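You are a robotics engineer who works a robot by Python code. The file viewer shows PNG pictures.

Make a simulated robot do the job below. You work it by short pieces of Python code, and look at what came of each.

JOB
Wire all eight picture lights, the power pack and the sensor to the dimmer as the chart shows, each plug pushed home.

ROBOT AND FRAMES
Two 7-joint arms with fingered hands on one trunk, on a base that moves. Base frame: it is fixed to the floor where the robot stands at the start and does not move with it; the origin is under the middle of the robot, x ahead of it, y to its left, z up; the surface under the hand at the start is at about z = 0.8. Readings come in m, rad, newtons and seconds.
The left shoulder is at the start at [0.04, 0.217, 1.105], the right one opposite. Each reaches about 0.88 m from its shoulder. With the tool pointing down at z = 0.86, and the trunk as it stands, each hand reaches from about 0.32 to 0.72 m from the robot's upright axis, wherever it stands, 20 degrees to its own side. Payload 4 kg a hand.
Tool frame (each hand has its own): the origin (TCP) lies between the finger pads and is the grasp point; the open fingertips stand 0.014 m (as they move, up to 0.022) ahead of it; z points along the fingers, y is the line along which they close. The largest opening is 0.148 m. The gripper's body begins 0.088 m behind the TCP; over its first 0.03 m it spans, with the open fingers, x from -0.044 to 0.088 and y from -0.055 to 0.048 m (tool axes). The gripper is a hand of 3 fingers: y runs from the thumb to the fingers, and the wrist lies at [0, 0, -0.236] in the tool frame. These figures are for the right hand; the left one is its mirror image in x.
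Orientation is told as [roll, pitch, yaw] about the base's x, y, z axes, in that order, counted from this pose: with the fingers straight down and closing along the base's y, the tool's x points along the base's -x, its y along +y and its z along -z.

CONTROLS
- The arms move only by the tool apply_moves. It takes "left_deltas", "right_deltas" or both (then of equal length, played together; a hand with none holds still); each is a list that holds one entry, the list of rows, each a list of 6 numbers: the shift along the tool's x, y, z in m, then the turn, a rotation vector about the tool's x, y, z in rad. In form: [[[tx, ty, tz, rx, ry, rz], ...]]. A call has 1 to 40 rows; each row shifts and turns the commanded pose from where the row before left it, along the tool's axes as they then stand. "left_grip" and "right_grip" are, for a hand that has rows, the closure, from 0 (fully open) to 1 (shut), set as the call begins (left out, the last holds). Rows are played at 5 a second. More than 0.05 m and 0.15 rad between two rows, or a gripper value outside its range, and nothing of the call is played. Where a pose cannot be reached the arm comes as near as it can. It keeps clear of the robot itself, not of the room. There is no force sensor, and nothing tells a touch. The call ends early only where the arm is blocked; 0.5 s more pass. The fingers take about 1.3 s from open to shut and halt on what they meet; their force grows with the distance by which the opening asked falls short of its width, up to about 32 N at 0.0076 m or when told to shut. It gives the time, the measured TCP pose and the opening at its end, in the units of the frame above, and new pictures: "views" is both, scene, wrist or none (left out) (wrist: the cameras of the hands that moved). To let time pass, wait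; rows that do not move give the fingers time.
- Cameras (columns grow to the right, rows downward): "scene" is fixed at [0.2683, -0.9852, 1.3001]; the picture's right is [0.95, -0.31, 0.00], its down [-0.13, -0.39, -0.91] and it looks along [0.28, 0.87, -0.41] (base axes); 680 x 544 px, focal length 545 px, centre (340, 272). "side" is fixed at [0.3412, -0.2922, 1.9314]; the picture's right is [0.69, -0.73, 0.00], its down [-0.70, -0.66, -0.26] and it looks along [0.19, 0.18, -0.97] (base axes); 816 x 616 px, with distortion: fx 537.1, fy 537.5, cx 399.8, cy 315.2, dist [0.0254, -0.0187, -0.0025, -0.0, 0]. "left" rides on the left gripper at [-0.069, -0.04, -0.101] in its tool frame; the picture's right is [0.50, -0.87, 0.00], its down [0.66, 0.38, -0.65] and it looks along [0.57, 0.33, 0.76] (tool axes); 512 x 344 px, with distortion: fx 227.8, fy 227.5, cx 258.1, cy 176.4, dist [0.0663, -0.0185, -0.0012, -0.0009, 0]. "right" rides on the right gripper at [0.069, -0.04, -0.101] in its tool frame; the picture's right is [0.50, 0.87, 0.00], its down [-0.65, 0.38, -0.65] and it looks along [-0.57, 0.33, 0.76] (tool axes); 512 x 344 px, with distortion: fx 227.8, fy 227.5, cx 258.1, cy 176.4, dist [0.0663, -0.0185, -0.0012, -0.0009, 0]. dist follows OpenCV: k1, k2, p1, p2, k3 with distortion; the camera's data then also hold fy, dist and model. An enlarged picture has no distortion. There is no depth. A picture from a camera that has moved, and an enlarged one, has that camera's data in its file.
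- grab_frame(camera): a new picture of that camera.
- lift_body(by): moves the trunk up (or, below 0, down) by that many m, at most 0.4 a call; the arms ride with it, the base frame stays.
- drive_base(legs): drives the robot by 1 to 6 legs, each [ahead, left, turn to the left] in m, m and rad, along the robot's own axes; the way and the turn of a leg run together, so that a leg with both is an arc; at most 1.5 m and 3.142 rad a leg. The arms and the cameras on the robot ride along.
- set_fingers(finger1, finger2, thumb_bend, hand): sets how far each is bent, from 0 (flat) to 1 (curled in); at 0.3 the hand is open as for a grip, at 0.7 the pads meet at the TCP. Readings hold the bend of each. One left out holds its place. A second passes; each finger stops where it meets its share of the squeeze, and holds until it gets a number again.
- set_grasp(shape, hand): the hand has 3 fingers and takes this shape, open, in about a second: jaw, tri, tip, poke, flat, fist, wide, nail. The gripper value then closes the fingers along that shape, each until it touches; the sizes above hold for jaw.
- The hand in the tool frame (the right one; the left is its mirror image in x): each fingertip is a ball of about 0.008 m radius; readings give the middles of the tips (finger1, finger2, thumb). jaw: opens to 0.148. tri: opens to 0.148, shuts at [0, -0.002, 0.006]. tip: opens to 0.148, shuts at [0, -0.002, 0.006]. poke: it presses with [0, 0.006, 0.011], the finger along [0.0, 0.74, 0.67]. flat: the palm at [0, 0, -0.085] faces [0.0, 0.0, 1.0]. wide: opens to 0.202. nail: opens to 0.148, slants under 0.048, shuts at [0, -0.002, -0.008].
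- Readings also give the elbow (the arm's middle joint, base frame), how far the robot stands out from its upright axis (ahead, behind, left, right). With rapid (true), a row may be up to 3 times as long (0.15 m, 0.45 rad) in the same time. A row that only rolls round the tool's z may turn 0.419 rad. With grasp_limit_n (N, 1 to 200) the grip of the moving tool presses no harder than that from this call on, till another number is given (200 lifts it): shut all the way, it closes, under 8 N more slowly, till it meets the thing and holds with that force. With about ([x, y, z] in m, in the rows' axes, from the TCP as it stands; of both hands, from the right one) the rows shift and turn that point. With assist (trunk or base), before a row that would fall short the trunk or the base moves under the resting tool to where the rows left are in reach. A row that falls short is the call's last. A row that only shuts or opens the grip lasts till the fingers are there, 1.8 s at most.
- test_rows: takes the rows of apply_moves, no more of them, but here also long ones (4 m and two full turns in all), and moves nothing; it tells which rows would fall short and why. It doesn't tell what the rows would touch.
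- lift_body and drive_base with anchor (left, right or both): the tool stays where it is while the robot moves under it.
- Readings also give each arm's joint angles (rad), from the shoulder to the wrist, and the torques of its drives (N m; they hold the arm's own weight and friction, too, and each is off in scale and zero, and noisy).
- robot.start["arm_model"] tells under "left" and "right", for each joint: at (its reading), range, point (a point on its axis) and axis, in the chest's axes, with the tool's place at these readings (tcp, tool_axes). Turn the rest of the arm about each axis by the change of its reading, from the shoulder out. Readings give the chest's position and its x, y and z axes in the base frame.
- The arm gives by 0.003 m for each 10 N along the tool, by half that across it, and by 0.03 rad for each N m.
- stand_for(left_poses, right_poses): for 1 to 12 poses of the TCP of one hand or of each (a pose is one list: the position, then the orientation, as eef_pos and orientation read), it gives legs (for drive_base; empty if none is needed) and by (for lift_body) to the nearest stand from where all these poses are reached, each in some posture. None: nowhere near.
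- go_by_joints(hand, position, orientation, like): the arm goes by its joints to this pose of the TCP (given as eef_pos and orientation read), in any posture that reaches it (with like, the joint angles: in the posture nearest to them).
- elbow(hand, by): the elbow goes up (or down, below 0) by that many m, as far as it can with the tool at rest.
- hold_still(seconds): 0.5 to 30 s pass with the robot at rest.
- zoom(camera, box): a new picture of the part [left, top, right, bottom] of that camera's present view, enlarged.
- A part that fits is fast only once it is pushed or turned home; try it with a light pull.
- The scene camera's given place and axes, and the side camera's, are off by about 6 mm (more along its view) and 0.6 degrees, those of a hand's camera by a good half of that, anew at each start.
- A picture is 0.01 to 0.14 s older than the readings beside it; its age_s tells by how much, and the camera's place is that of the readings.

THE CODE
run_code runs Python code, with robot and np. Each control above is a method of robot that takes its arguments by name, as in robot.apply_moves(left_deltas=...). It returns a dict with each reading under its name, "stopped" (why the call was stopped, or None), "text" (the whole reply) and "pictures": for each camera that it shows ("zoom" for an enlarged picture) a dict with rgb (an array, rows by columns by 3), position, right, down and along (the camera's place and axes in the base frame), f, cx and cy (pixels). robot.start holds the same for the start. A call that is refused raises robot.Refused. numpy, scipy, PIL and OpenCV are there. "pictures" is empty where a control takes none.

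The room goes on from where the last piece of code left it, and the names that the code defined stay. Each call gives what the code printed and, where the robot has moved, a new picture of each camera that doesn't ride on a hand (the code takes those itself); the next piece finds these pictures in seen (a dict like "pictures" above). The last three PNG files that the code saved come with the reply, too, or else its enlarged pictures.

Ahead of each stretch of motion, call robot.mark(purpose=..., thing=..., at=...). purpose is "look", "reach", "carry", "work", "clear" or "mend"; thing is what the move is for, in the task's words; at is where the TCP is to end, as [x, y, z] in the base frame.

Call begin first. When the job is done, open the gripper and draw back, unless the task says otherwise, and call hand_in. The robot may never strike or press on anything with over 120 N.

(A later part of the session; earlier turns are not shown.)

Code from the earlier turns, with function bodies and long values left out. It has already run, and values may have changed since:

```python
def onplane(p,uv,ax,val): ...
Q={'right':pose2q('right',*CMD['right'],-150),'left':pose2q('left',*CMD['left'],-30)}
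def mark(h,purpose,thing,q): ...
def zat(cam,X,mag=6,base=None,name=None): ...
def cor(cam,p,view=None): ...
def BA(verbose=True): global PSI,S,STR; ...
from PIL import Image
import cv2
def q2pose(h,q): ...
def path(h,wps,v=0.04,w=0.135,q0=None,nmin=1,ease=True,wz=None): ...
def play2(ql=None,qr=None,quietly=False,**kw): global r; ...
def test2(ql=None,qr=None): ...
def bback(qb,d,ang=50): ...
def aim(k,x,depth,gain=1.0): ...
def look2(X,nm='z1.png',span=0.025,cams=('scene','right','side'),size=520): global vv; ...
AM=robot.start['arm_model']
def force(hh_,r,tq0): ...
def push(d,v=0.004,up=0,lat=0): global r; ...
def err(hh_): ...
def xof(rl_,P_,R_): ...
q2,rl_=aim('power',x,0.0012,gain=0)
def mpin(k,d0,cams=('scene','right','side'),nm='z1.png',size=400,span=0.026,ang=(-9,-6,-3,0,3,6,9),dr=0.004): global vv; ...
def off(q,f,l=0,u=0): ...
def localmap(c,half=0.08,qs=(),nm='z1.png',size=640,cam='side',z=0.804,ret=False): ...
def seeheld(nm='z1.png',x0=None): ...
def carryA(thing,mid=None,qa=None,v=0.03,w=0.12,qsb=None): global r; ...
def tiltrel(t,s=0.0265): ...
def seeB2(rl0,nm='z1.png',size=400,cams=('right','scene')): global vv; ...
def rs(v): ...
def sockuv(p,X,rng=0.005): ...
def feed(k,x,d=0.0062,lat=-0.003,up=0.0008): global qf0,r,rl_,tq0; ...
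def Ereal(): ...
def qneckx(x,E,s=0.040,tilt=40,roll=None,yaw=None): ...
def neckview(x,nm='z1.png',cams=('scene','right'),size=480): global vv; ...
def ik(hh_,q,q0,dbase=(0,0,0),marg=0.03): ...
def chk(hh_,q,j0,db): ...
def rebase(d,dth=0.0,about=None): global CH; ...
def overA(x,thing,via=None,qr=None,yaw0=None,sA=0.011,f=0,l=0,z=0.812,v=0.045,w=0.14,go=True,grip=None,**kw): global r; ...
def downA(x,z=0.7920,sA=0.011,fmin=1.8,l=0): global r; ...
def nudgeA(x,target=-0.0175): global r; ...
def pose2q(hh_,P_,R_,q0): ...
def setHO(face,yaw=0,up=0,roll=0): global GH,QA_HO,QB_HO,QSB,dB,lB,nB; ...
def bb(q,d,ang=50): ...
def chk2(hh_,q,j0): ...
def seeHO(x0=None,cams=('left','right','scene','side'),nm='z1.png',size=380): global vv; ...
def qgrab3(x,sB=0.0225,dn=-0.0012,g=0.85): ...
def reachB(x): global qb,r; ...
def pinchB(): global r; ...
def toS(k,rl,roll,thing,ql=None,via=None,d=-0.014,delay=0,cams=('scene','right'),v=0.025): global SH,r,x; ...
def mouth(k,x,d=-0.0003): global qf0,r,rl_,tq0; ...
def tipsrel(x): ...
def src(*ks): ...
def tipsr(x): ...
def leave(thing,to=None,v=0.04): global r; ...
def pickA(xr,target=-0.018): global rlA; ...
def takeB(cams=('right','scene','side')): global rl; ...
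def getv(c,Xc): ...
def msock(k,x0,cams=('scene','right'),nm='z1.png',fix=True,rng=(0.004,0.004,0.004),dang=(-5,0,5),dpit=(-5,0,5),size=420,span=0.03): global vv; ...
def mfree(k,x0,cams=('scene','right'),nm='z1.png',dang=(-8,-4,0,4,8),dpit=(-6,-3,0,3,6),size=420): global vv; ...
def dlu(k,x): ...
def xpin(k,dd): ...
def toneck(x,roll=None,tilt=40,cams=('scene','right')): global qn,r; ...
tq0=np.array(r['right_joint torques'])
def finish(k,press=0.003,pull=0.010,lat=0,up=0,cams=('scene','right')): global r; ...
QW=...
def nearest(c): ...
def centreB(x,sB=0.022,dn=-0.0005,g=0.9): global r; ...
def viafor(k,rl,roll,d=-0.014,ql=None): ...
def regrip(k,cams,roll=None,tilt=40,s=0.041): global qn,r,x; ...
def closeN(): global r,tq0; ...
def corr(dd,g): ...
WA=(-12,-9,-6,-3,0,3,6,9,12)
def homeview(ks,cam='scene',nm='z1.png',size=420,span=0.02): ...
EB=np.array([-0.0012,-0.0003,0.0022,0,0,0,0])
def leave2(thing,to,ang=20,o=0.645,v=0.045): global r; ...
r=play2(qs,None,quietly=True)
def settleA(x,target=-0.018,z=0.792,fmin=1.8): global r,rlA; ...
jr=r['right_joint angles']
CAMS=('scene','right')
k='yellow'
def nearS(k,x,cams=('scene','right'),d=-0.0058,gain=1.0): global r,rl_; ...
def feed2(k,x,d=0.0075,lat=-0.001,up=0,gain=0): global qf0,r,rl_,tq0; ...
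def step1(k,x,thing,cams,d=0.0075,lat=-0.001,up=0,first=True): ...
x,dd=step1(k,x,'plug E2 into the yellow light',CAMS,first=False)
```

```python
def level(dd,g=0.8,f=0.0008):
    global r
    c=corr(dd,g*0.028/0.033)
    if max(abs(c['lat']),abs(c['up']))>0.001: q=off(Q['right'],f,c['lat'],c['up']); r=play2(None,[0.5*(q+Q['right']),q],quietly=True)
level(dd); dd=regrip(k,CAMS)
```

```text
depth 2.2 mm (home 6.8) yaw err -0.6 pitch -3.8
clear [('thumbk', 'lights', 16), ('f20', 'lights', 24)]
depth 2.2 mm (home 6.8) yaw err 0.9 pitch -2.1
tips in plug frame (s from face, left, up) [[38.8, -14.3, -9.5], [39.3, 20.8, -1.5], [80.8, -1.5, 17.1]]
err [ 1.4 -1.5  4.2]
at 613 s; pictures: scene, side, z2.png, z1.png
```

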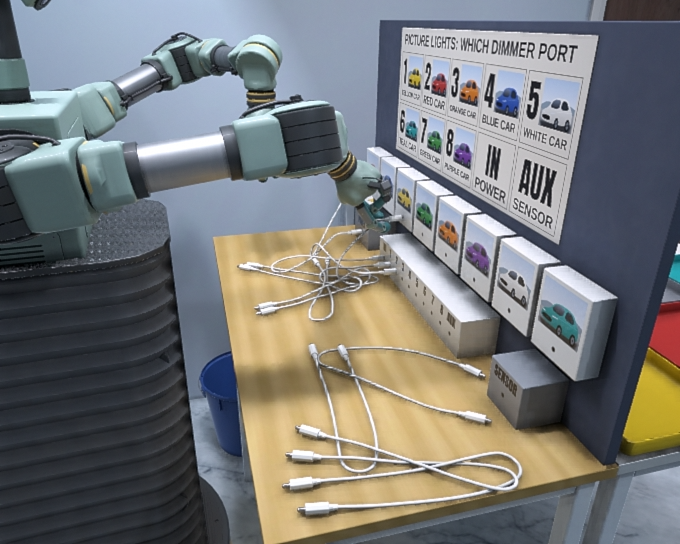

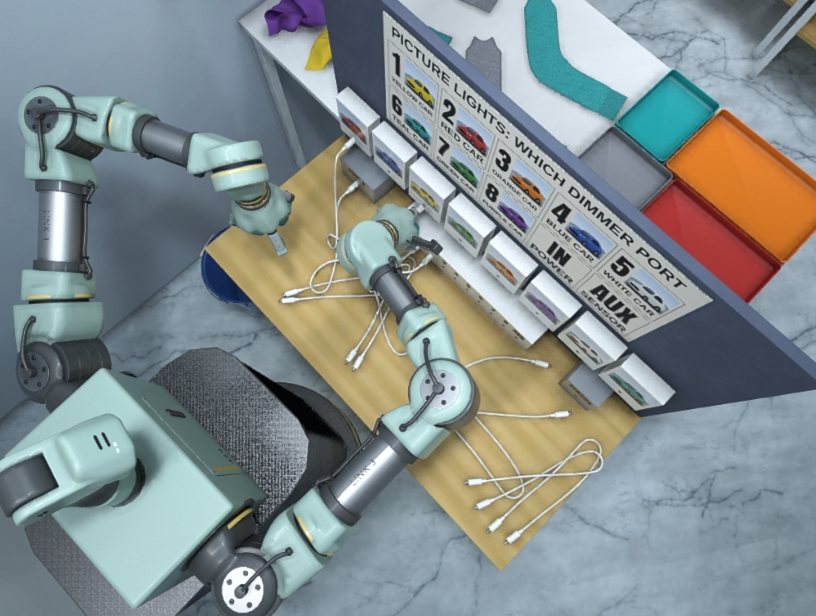

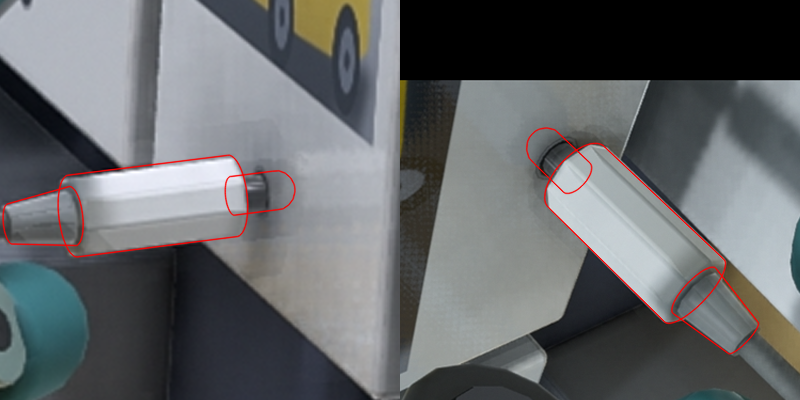

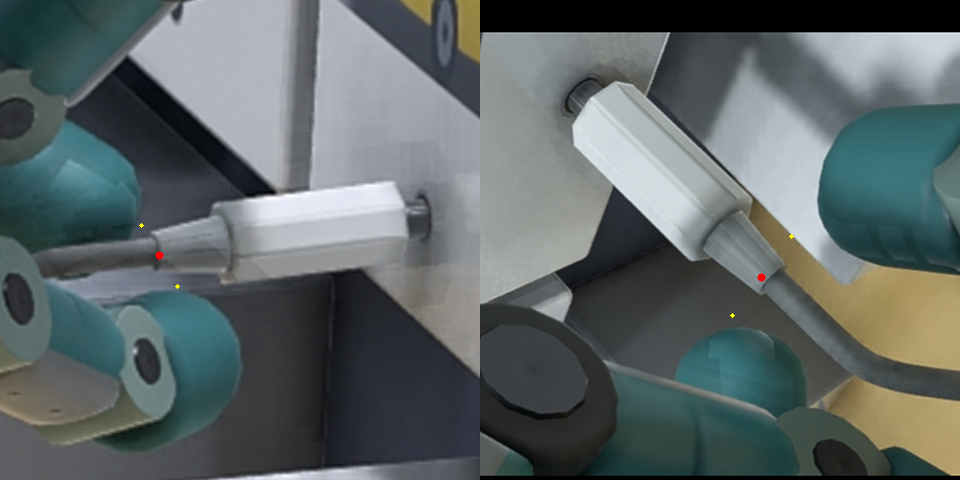

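```python
closeN(); push(0.009,v=0.004,lat=0,up=0.0006); dd=mpin(k,0.004,cams=CAMS,size=480,span=0.026,dr=0.003,ang=WA)
```

```text
[[0.0094, 0.0025, 0.0055], [-0.0078, 0.0033, 0.0069]] [ 0.2 -0.9  2.5]
right t 615.8 rows 4 err [-3.6 -0.2  3.5] [-4. -2.  3.] q [ 1.73  0.14 -1.81  1.47 -2.47  1.28  1.33] [0.68, 0.7, 1.0]
[[0.0084, 0.0048, 0.0066], [-0.0087, 0.0038, 0.0064]] F [ 9.  -0.4  0.7]
depth 2.8 mm (home 6.8) yaw err 5.8 pitch 3.9
at 616 s; pictures: scene, side, z1.png
```

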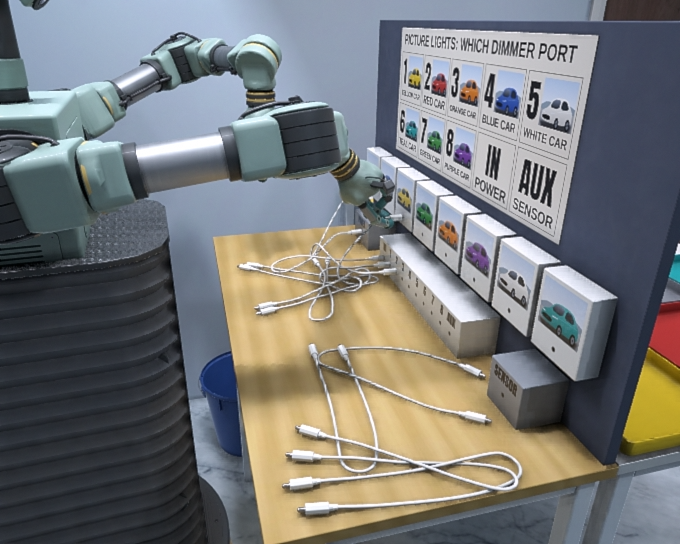

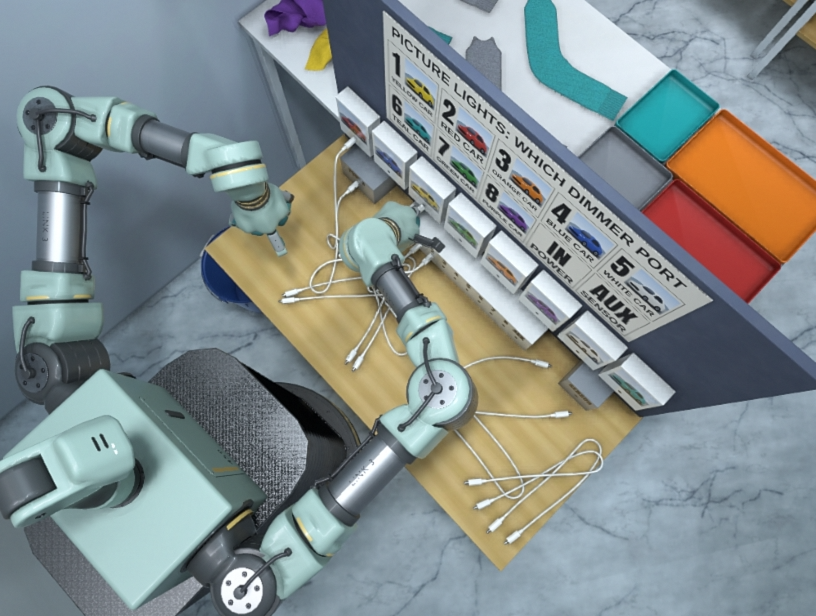

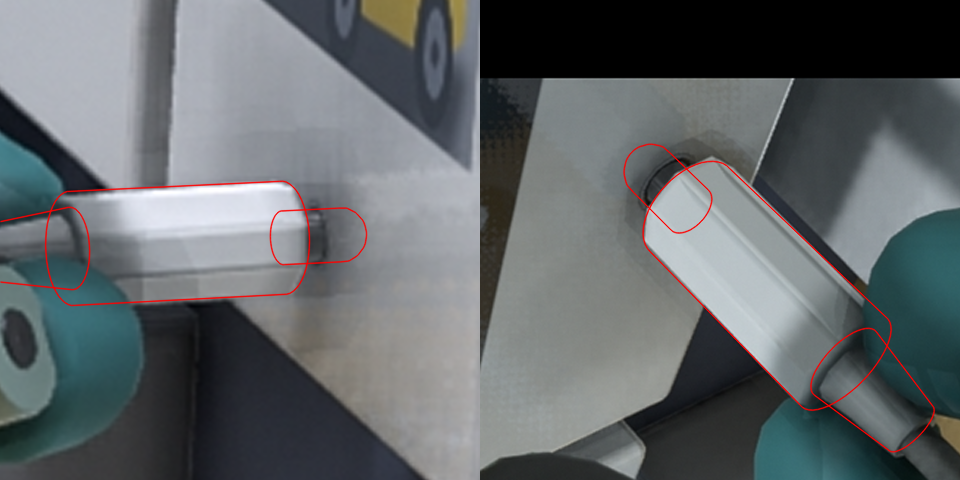

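```python
push(0.003,v=0.002,**corr(dd,0.4)); dd=mpin(k,0.005,cams=CAMS,size=480,span=0.026,dr=0.0025,ang=WA)
```

```text
right t 617.0 rows 3 err [-2.4 -1.7  4.8] [-4. -1.  4.] q [ 1.72  0.13 -1.81  1.45 -2.46  1.27  1.32] [0.68, 0.7, 1.0]
[[0.0109, 0.0056, 0.0068], [-0.0065, 0.0048, 0.0057]] F [ 7.  -0.6  1.6]
depth 5.9 mm (home 6.8) yaw err 9.7 pitch 4.6
at 617 s; pictures: scene, side, z1.png
```

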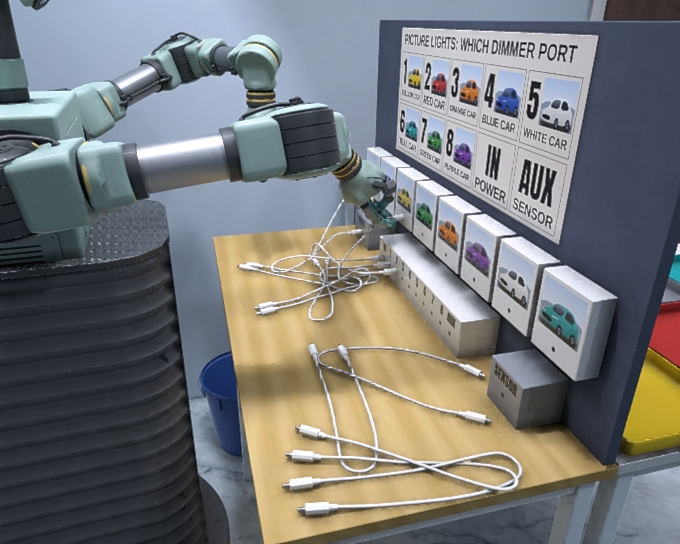

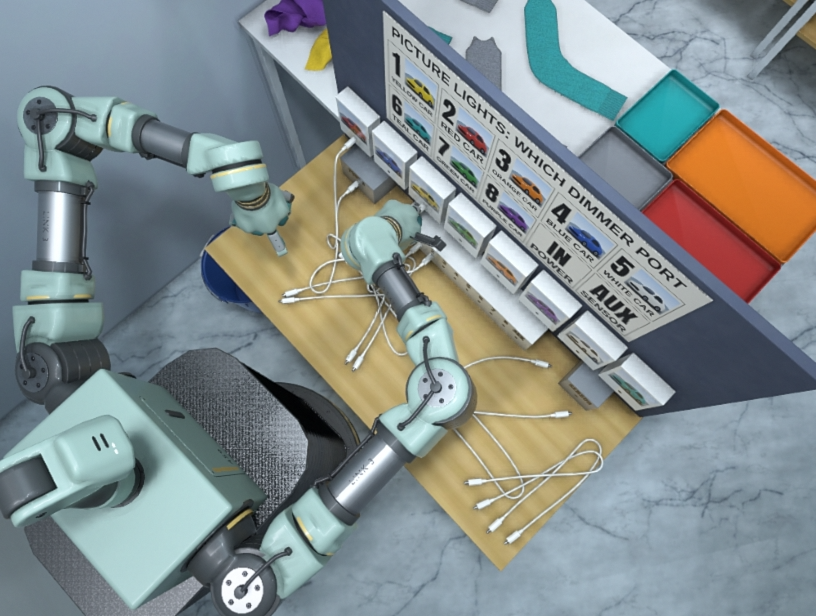

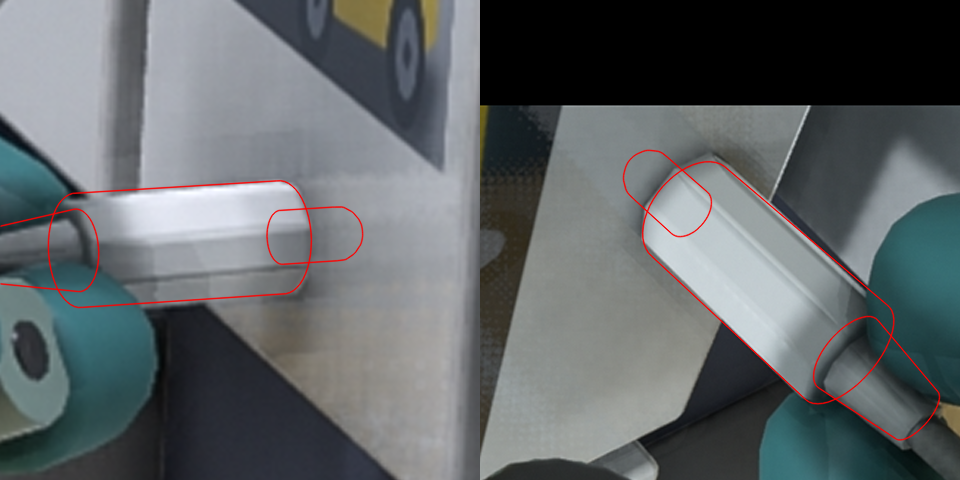

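```python
push(0.0015,v=0.002,lat=0.003,up=-0.001); dd=mpin(k,0.006,cams=CAMS,size=480,span=0.026,dr=0.0015,ang=WA)
```

```text
right t 617.9 rows 3 err [-5.2 -1.3  2.5] [-6.  0.  4.] q [ 1.72  0.13 -1.81  1.44 -2.46  1.27  1.32] [0.69, 0.71, 1.0]
[[0.0112, 0.0017, 0.0063], [-0.0061, 0.0015, 0.0056]] F [ 9.9 -0.6  3.7]
depth 6.9 mm (home 6.8) yaw err 1.9 pitch 2.3
at 618 s; pictures: scene, side, z1.png
```

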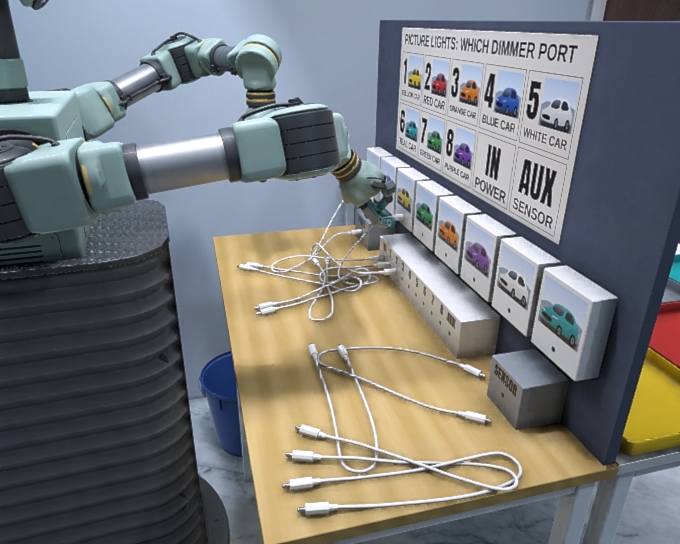

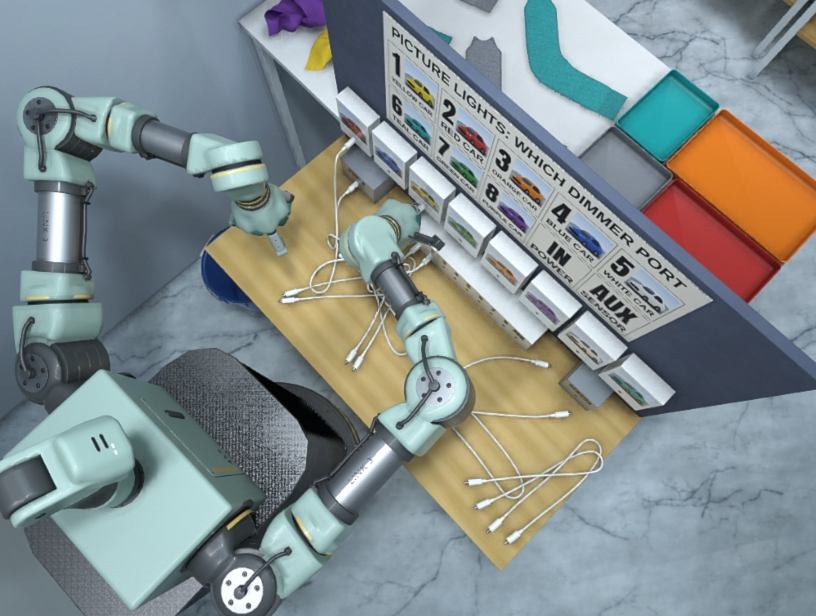

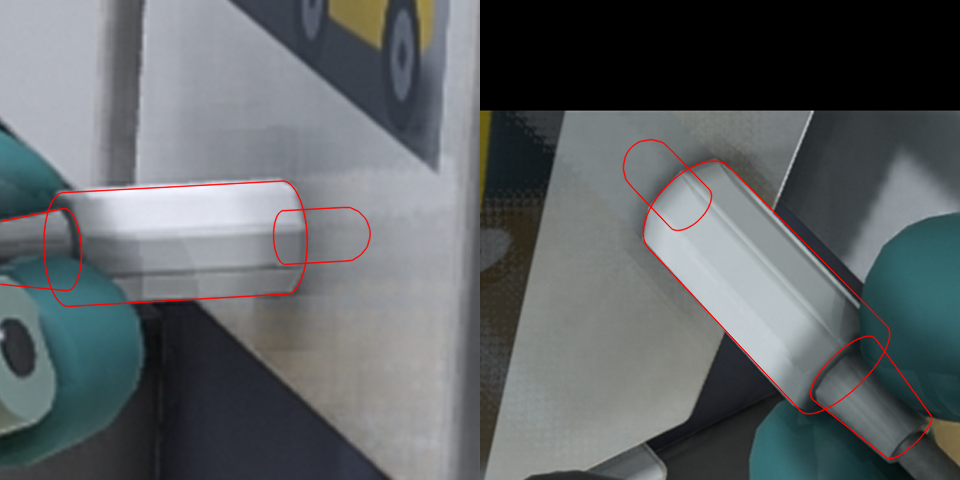

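```python
def leave2(thing,to,ang=20,o=0.64,v=0.045,ql=None):
    global r
    q=Q['right'].copy(); r=play2(None,[off(q,-0.004,0,-0.001),off(q,-0.008,0,-0.002)],quietly=True); print('pull',force('right',r,tq0)); mark('right','clear',thing,to)
    r=robot.set_fingers(finger1=o,finger2=o,hand='right'); q=Q['right'].copy(); b=bback(q,0.035,ang=ang)
    mid=np.r_[0.4*b[:2]+0.6*to[:2],0.4*b[2]+0.6*to[2],0.5*(b[3:]+to[3:])]
    for dt in (0,-8,-14,8):
        m=mid.copy(); m[4]+=dt; qs=np.vstack([[bback(q,0.012,ang=ang)],path('right',[b,m,to],q0=bback(q,0.012,ang=ang),v=v,w=0.13)])
        if 'every row' in test2(ql,qs): r=play2(ql,qs,quietly=True); return True
    print('no way'); return False
leave2('plug E2 in the yellow light',QW,o=0.63)
homeview(['IN','1','2','yellow'],size=360,span=0.022,nm='z2.png'); localmap((0.53,0.0),0.19,size=1000)
p=zat('scene',np.array([0.58,-0.02,0.84]),3.5); Image.fromarray(cv2.resize(p['rgb'],None,fx=1.4,fy=1.4,interpolation=cv2.INTER_CUBIC)).save('z3.png')
```

```text
pull [ 1.1 -1.1  3.6]
at 623 s; pictures: scene, side, z2.png, z1.png, z3.png
```

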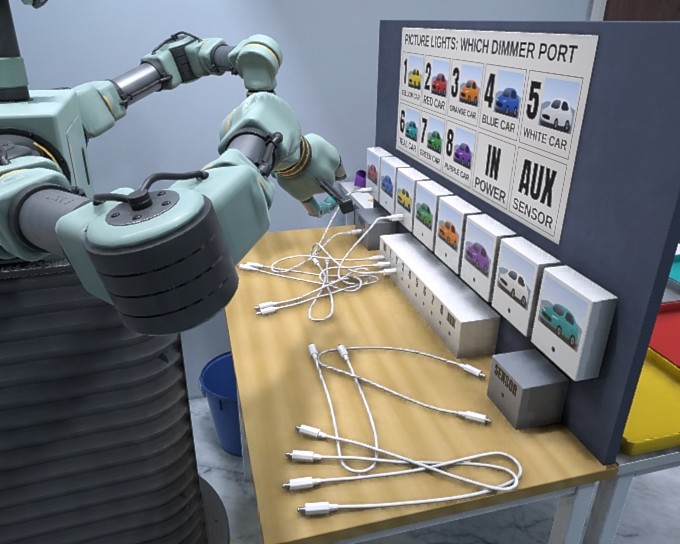

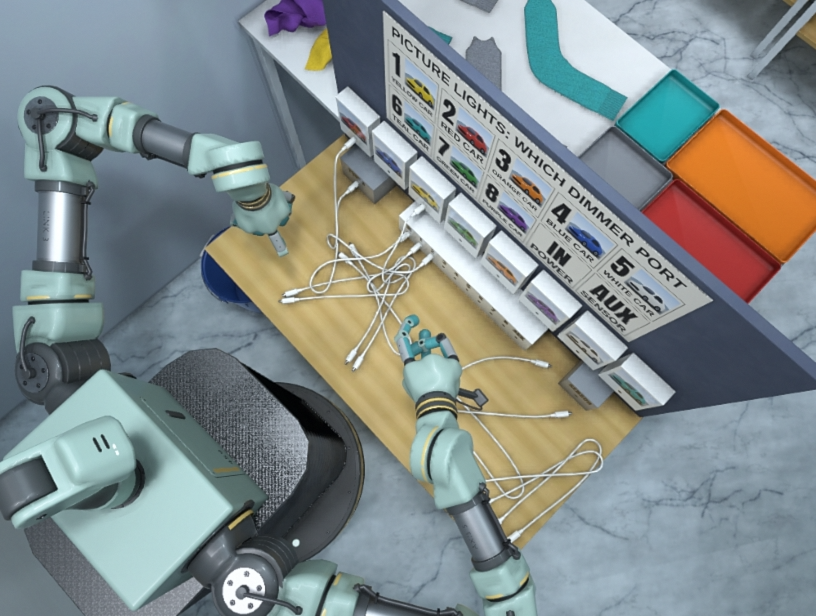

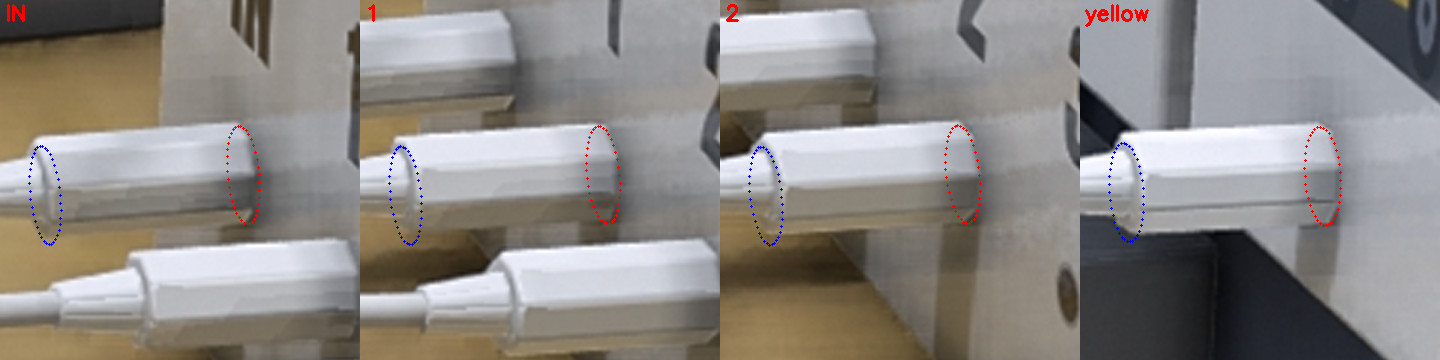

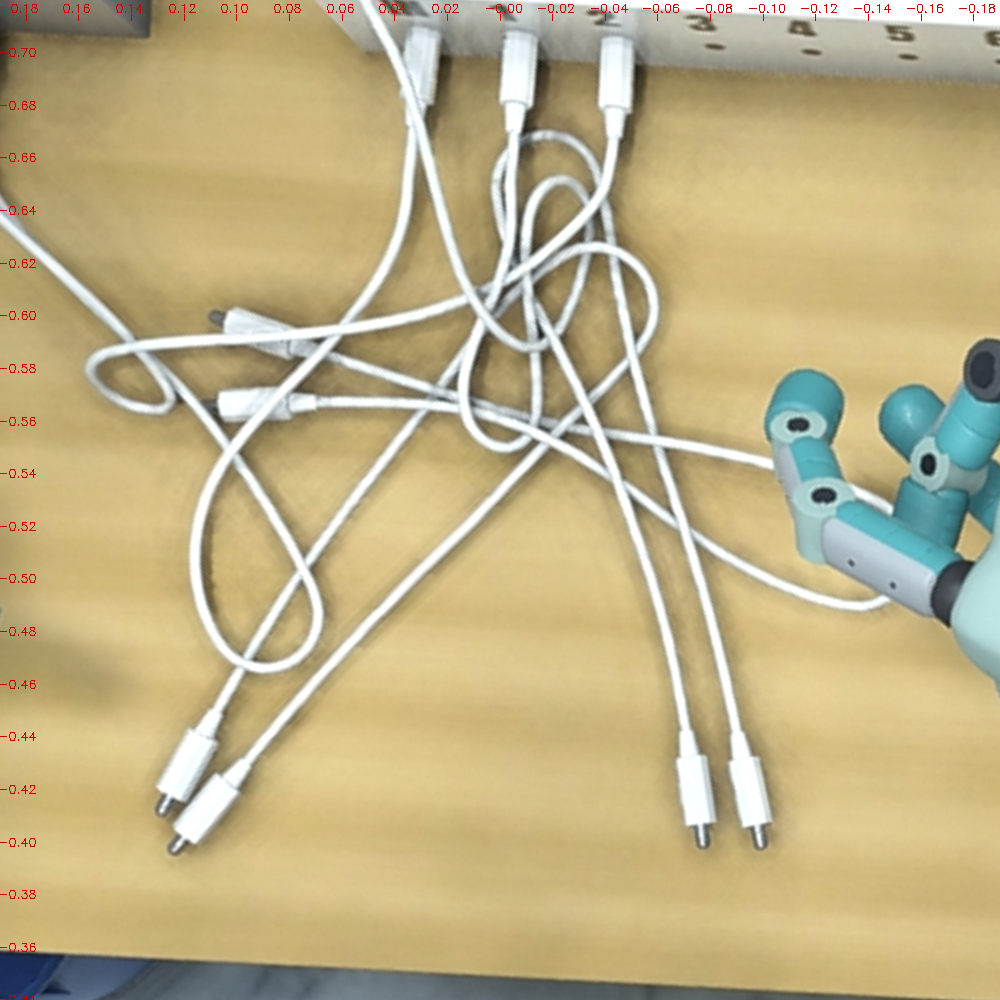

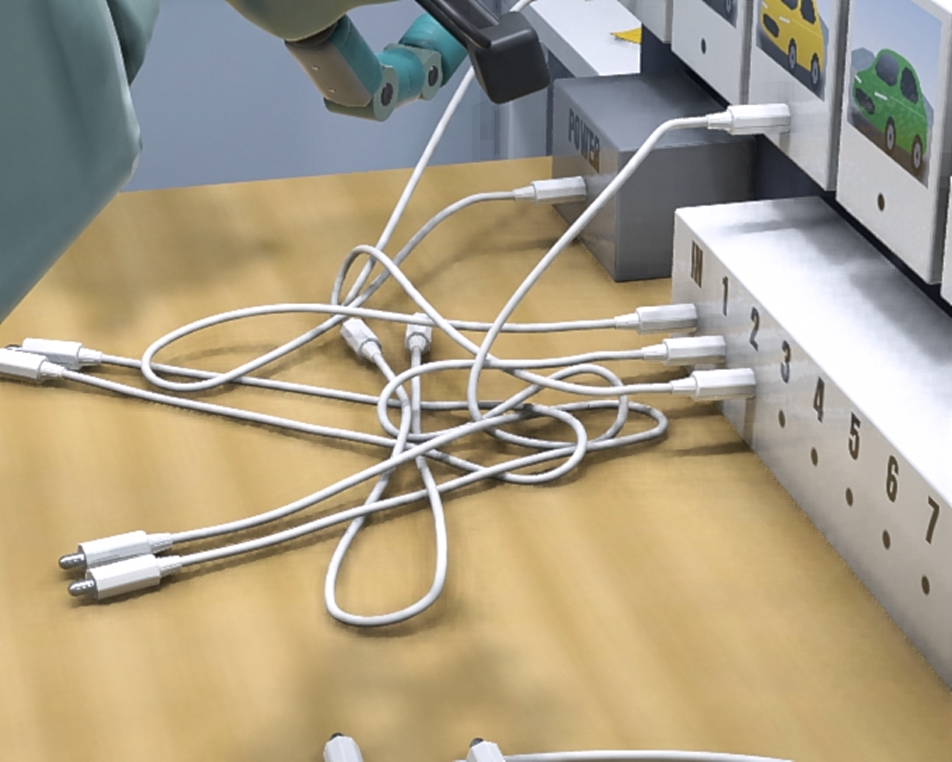

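```python
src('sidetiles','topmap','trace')
a=localmap((0.52,-0.33),0.2,size=900,ret=True); Image.fromarray(a).save('z1.png')
p=zat('scene',np.array([0.53,-0.09,0.805]),6); Image.fromarray(cv2.resize(p['rgb'],None,fx=1.5,fy=1.5,interpolation=cv2.INTER_CUBIC)).save('z2.png')
p=robot.grab_frame(camera='right')['pictures']['right']; Image.fromarray(cv2.resize(p['rgb'],None,fx=1.6,fy=1.6)).save('z3.png')
```

```text
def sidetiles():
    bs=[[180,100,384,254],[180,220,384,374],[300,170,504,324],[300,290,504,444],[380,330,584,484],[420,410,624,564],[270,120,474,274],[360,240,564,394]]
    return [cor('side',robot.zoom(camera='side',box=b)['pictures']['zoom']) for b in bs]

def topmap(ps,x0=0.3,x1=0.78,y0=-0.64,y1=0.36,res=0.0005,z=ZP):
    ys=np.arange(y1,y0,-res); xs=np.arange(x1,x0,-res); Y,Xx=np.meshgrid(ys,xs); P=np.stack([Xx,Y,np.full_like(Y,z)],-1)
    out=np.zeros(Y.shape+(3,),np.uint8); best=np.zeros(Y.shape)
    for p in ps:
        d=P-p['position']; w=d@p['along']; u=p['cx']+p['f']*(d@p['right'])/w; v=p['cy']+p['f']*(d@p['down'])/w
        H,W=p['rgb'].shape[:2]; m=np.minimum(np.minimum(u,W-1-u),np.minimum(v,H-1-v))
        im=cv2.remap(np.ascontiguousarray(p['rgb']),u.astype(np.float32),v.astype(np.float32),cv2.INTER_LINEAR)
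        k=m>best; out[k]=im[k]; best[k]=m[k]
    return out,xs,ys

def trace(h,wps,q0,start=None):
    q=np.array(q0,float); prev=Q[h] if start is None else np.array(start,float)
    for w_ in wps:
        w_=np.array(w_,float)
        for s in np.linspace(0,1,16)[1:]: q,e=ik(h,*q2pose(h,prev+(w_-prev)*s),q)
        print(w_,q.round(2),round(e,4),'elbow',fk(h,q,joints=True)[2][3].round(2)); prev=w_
at 623 s; pictures: z1.png, z2.png, z3.png
```

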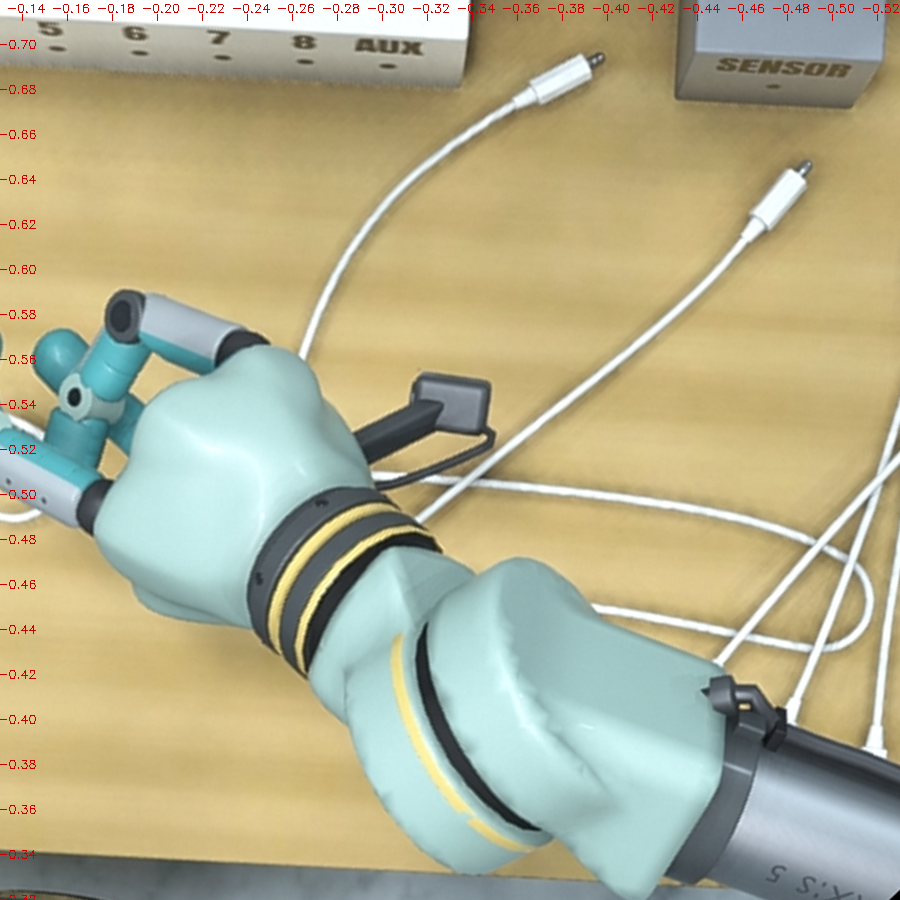

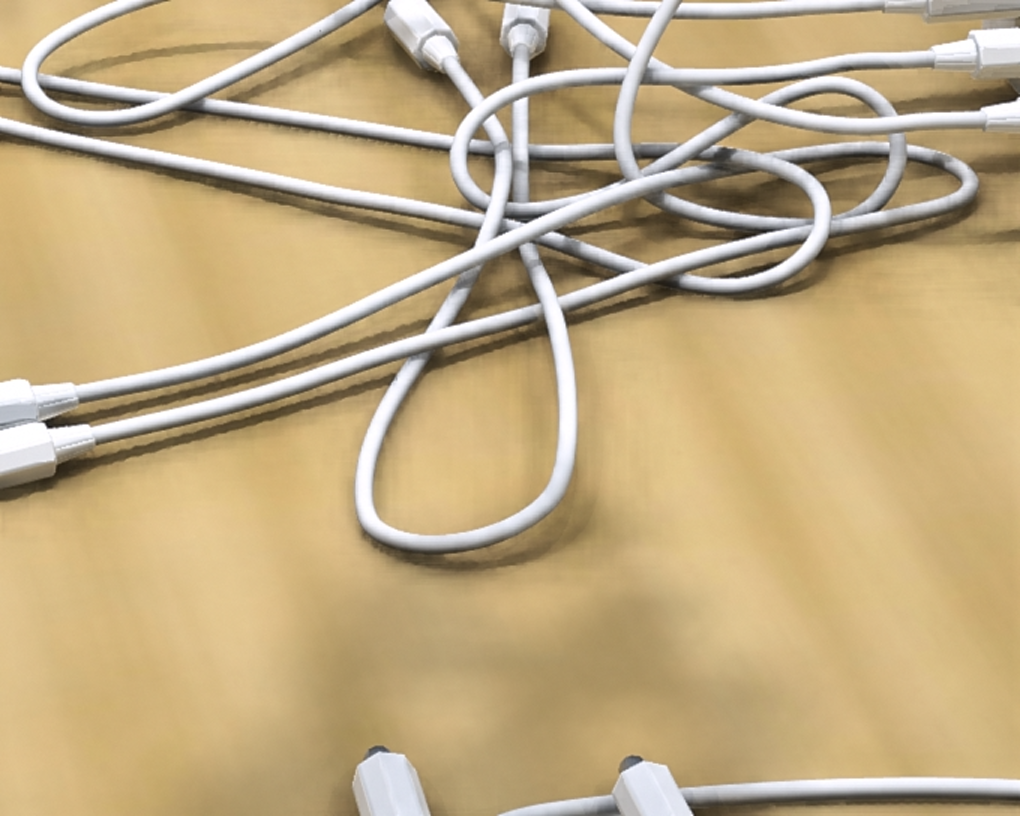

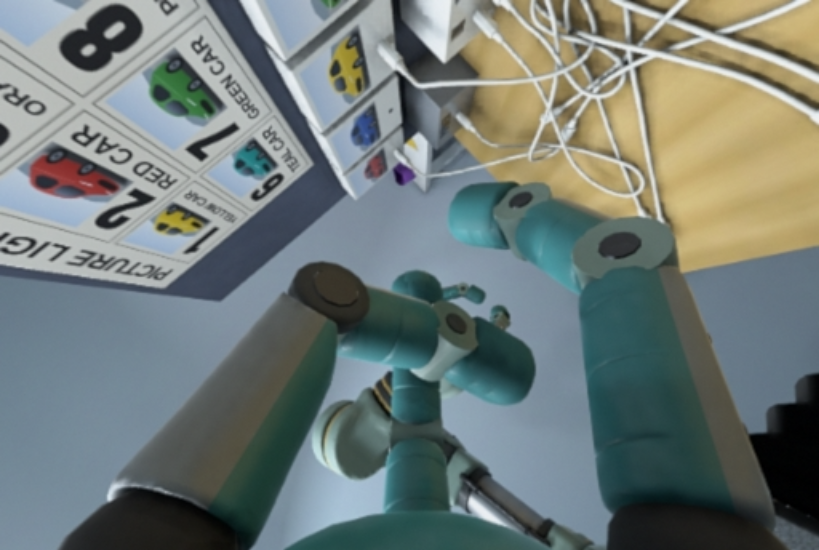

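```python
ps=cor('scene',zat('scene',np.array([0.53,-0.09,0.805]),6))
clk=[(548,300),(562,345),(568,400),(567,450),(552,497),(510,528),(440,543),(385,533),(364,490),(378,420),(410,370)]
for z in (0.803,0.808,0.813,0.818):
    print(z,[tuple(onplane(ps,np.array(c)/1.5,z)[:2].round(3)) for c in clk[:8]].__repr__().replace('np.float64',''))
a=localmap((0.53,-0.10),0.06,size=600,ret=True); Image.fromarray(a).save('z1.png')
jr=r['right_joint angles']
for q in ([0.54,-0.125,0.81,270,10,0,180],[0.54,-0.125,0.81,270,0,15,180],[0.54,-0.33,0.9,270,10,0,180],[0.43,-0.2,1.02,320,15,0,180],[0.62,-0.2,0.82,360,25,0,180]):
    j,e=ik('right',np.array(q,float),np.array([1.76,0.02,-2.16,1.56,-2.37,1.71,1.86])); print(q,j.round(2),round(e,3))
print(jr,np.array(AM['right']['range']).round(2).tolist())
```

```text
Traceback (most recent call last):
  File "code348", line 4, in <module>
    print(z,[tuple(onplane(ps,np.array(c)/1.5,z)[:2].round(3)) for c in clk[:8]].__repr__().replace('np.float64',''))
                   ~~~~~~~^^^^^^^^^^^^^^^^^^^^^^
TypeError: onplane() missing 1 required positional argument: 'val'
at 623 s; pictures: 2367_zoom.png
```

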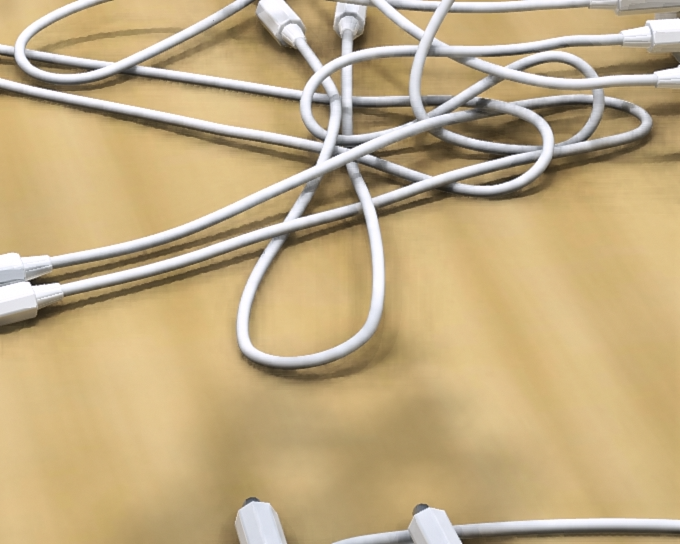

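```python
def onz(p,uv,z):
    d=p['along']+(uv[0]-p['cx'])/p['f']*p['right']+(uv[1]-p['cy'])/p['f']*p['down']; return p['position']+d*(z-p['position'][2])/d[2]
for z in (0.803,0.808,0.813,0.818):
    print(z,[onz(ps,np.array(c)/1.5,z)[:2].round(3).tolist() for c in clk[:8]])
a=localmap((0.53,-0.10),0.06,size=600,ret=True); Image.fromarray(a).save('z1.png')
jr=r['right_joint angles']
for q in ([0.54,-0.125,0.81,270,10,0,180],[0.54,-0.125,0.81,270,0,15,180],[0.54,-0.33,0.9,270,10,0,180],[0.43,-0.2,1.02,320,15,0,180],[0.62,-0.2,0.82,360,25,0,180]):
    j,e=ik('right',np.array(q,float),np.array([1.76,0.02,-2.16,1.56,-2.37,1.71,1.86])); print(q,j.round(2),round(e,3))
print(jr,np.array(AM['right']['range']).round(2).tolist())
```

```text
0.803 [[0.555, -0.052], [0.551, -0.074], [0.545, -0.099], [0.538, -0.12], [0.529, -0.138], [0.517, -0.148], [0.501, -0.15], [0.491, -0.143]]
0.808 [[0.552, -0.061], [0.548, -0.083], [0.542, -0.107], [0.535, -0.129], [0.526, -0.147], [0.514, -0.157], [0.499, -0.158], [0.489, -0.151]]
0.813 [[0.549, -0.07], [0.545, -0.092], [0.539, -0.116], [0.532, -0.137], [0.523, -0.155], [0.511, -0.165], [0.496, -0.167], [0.487, -0.159]]
0.818 [[0.546, -0.08], [0.543, -0.101], [0.536, -0.125], [0.53, -0.146], [0.521, -0.164], [0.509, -0.173], [0.494, -0.175], [0.485, -0.168]]
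[0.54, -0.125, 0.81, 270, 10, 0, 180] [ 1.63  0.31 -1.85  1.61 -2.12  1.77  2.32] 0.0
[0.54, -0.125, 0.81, 270, 0, 15, 180] [ 1.54  0.48 -1.75  1.93 -2.42  1.65  2.58] 0.0
[0.54, -0.33, 0.9, 270, 10, 0, 180] [ 1.99  0.74 -2.12  1.75 -1.92  1.69  1.96] 0.0
[0.43, -0.2, 1.02, 320, 15, 0, 180] [ 2.2   0.6  -1.8   2.2  -1.88  1.88  1.61] 0.0
[0.62, -0.2, 0.82, 360, 25, 0, 180] [ 1.81  0.52 -2.17  1.79 -2.25  1.12  1.14] 0.0
[1.693, 1.15, -1.44, 2.349, -2.108, 0.871, 1.445] [[-1.15, 2.97], [-0.4, 2.57], [-2.57, 2.57], [0.03, 2.51], [-2.86, 2.86], [-2.86, 2.86], [-3.0, 3.0]]
at 623 s; pictures: z1.png
```

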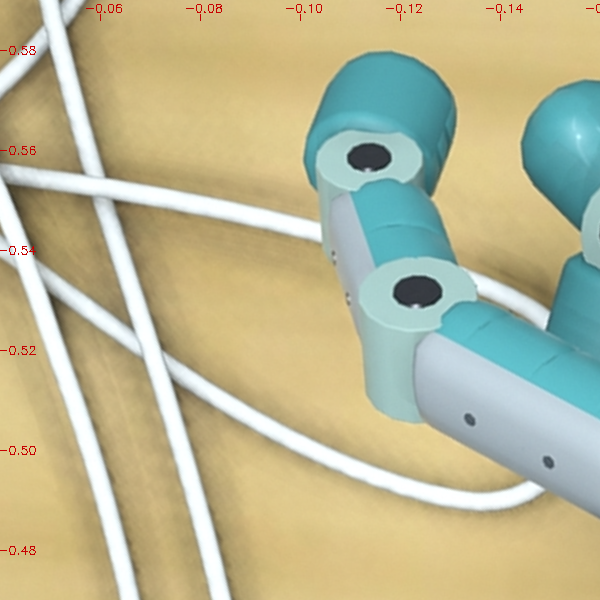

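```python
qd=np.array([0.540,-0.115,0.8085,255,10,0,180])-EB
mark('right','reach','cord of cable D',qd)
qs=path('right',[np.r_[0.535,-0.14,0.93,295,20,15,180],qd+[0,0,0.03,3,0,0,0],qd+[0,0,0.008,0,0,0,0]],v=0.04,w=0.135); t=test2(None,qs); print(t[:200]); 
if 'every row' in t:
    r=play2(None,np.vstack([qs,qs[-1:]])); look2(np.array([0.540,-0.115,0.81]),span=0.04,cams=('scene','right','side'),size=480)
```

```text
every row is in reach
right t 627.4 rows 17 err [ 0.1 -1.8  4.4] [-3.  2. -0.] q [ 1.52  0.31 -1.62  1.58 -2.32  2.05  2.42] [0.63, 0.63, 1.0]
at 627 s; pictures: scene, side, z1.png
```

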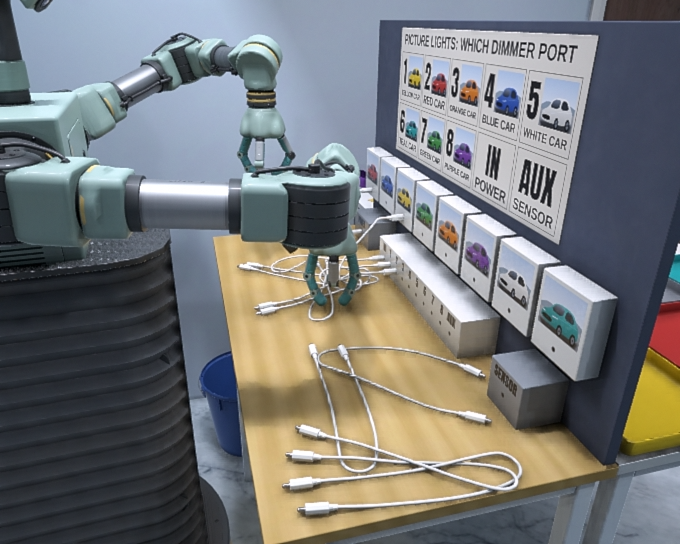

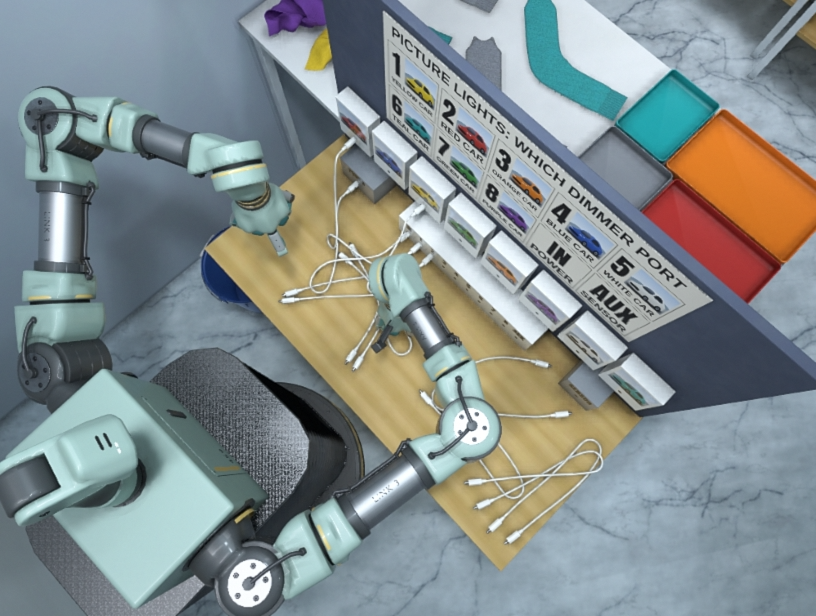

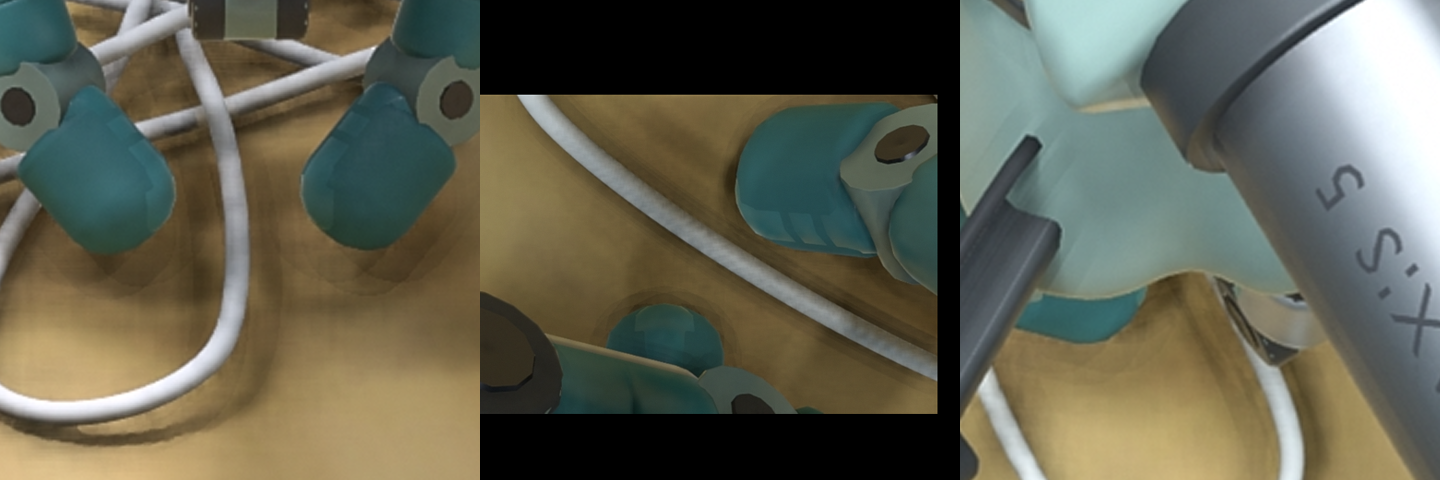

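```python
tq0=np.array(r['right_joint torques']); q=Q['right'].copy(); q[2]=0.8062
r=play2(None,[0.5*(q+Q['right']),q],quietly=True)
for i in range(4):
    F=force('right',r,tq0); print(round(Q['right'][2],4),F,r['right_eef_pos'][2])
    if F[2]<-1.5 or i==3: break
    q=Q['right'].copy(); q[2]-=0.001; r=play2(None,[q],quietly=True)
r=robot.set_fingers(finger1=0.70,finger2=0.70,hand='right'); print(r['right_fingertips'][:2])
q=Q['right'].copy(); mark('right','carry','cable D out of the tangle',q+[0,-0.2,0.09,0,0,0,0])
r=play2(None,[q+[0,-0.002,0.007,0,0,0,0],q+[0,-0.008,0.016,0,0,0,0]],quietly=True); print(r['right_fingertips'][:2])
look2(Q['right'][:3],span=0.04,cams=('scene','right'),size=520)
```

```text
0.8062 [-0.1  1.4 -0.5] 0.8193
0.8052 [-0.2  1.1  0.1] 0.8168
0.8042 [ 0.2  1.2 -1.9] 0.8163
[[0.0144, 0.0069, 0.0089], [-0.0148, 0.0066, 0.0089]]
[[0.0195, 0.0092, 0.0106], [-0.0211, 0.0085, 0.0115]]
at 631 s; pictures: scene, side, z1.png
```

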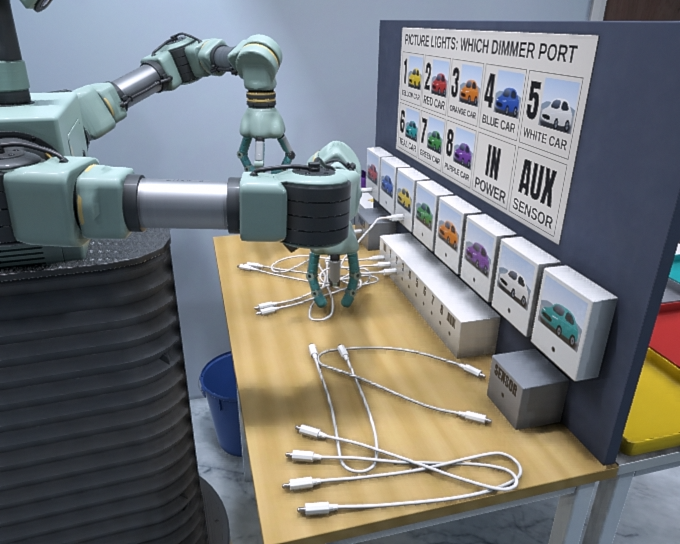

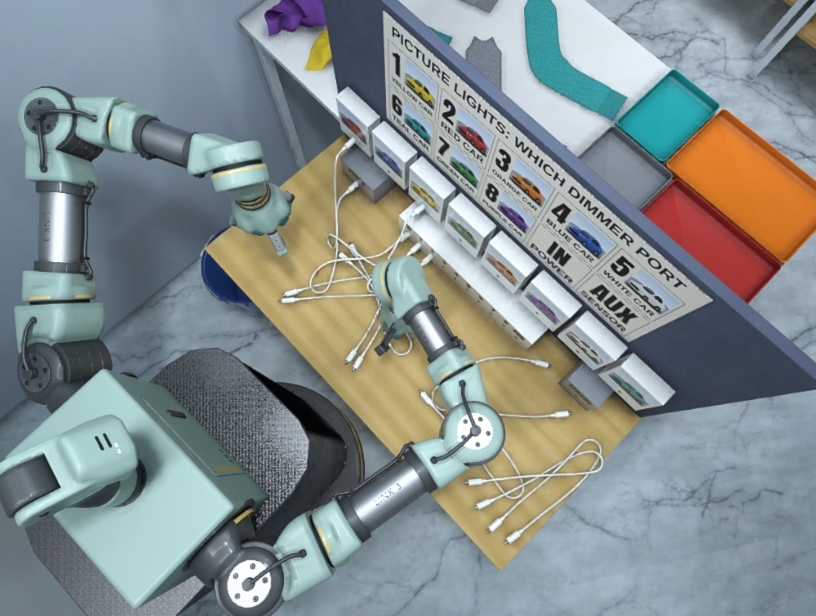

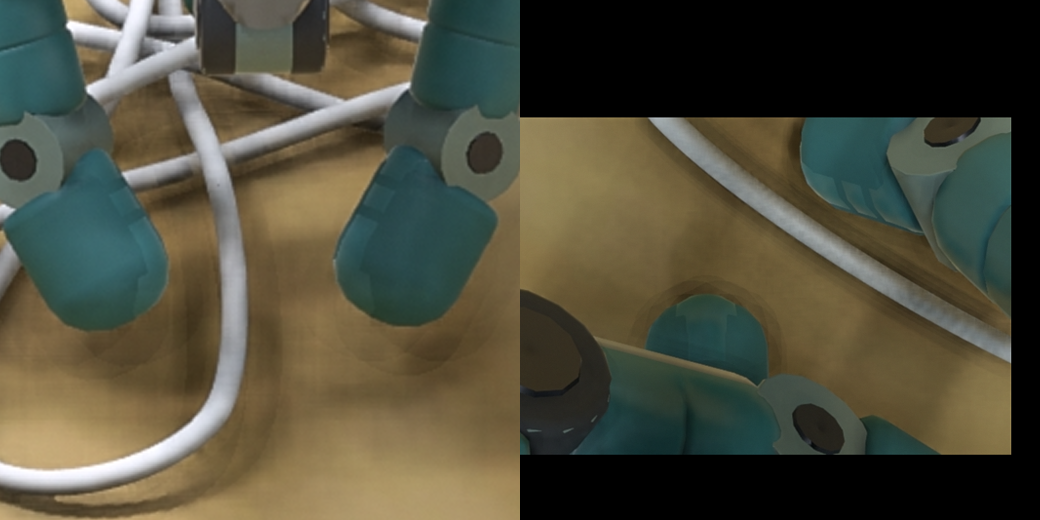

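```python
mark('right','mend','cord of cable D',qd)
r=robot.set_fingers(finger1=0.65,finger2=0.65,hand='right'); print(r['right_fingertips'][:2])
q=Q['right'].copy(); q[1]+=0.008; q[2]=0.8068; r=play2(None,[0.5*(q+Q['right']),q,q],quietly=True); print(r['right_eef_pos'],force('right',r,tq0))
r=robot.set_fingers(finger1=0.70,finger2=0.70,hand='right'); print(r['right_fingertips'][:2],force('right',r,tq0))
look2(Q['right'][:3],span=0.04,cams=('scene','right'),size=520)
```

```text
[[0.0154, 0.0084, 0.006], [-0.0153, 0.0091, 0.0057]]
[0.541, -0.1226, 0.8182] [ 0.4  0.7 -0.5]
[[0.0095, 0.0037, 0.0069], [-0.0091, 0.0056, 0.0073]] [-0.2  0.9  2.3]
at 634 s; pictures: scene, side, z1.png
```

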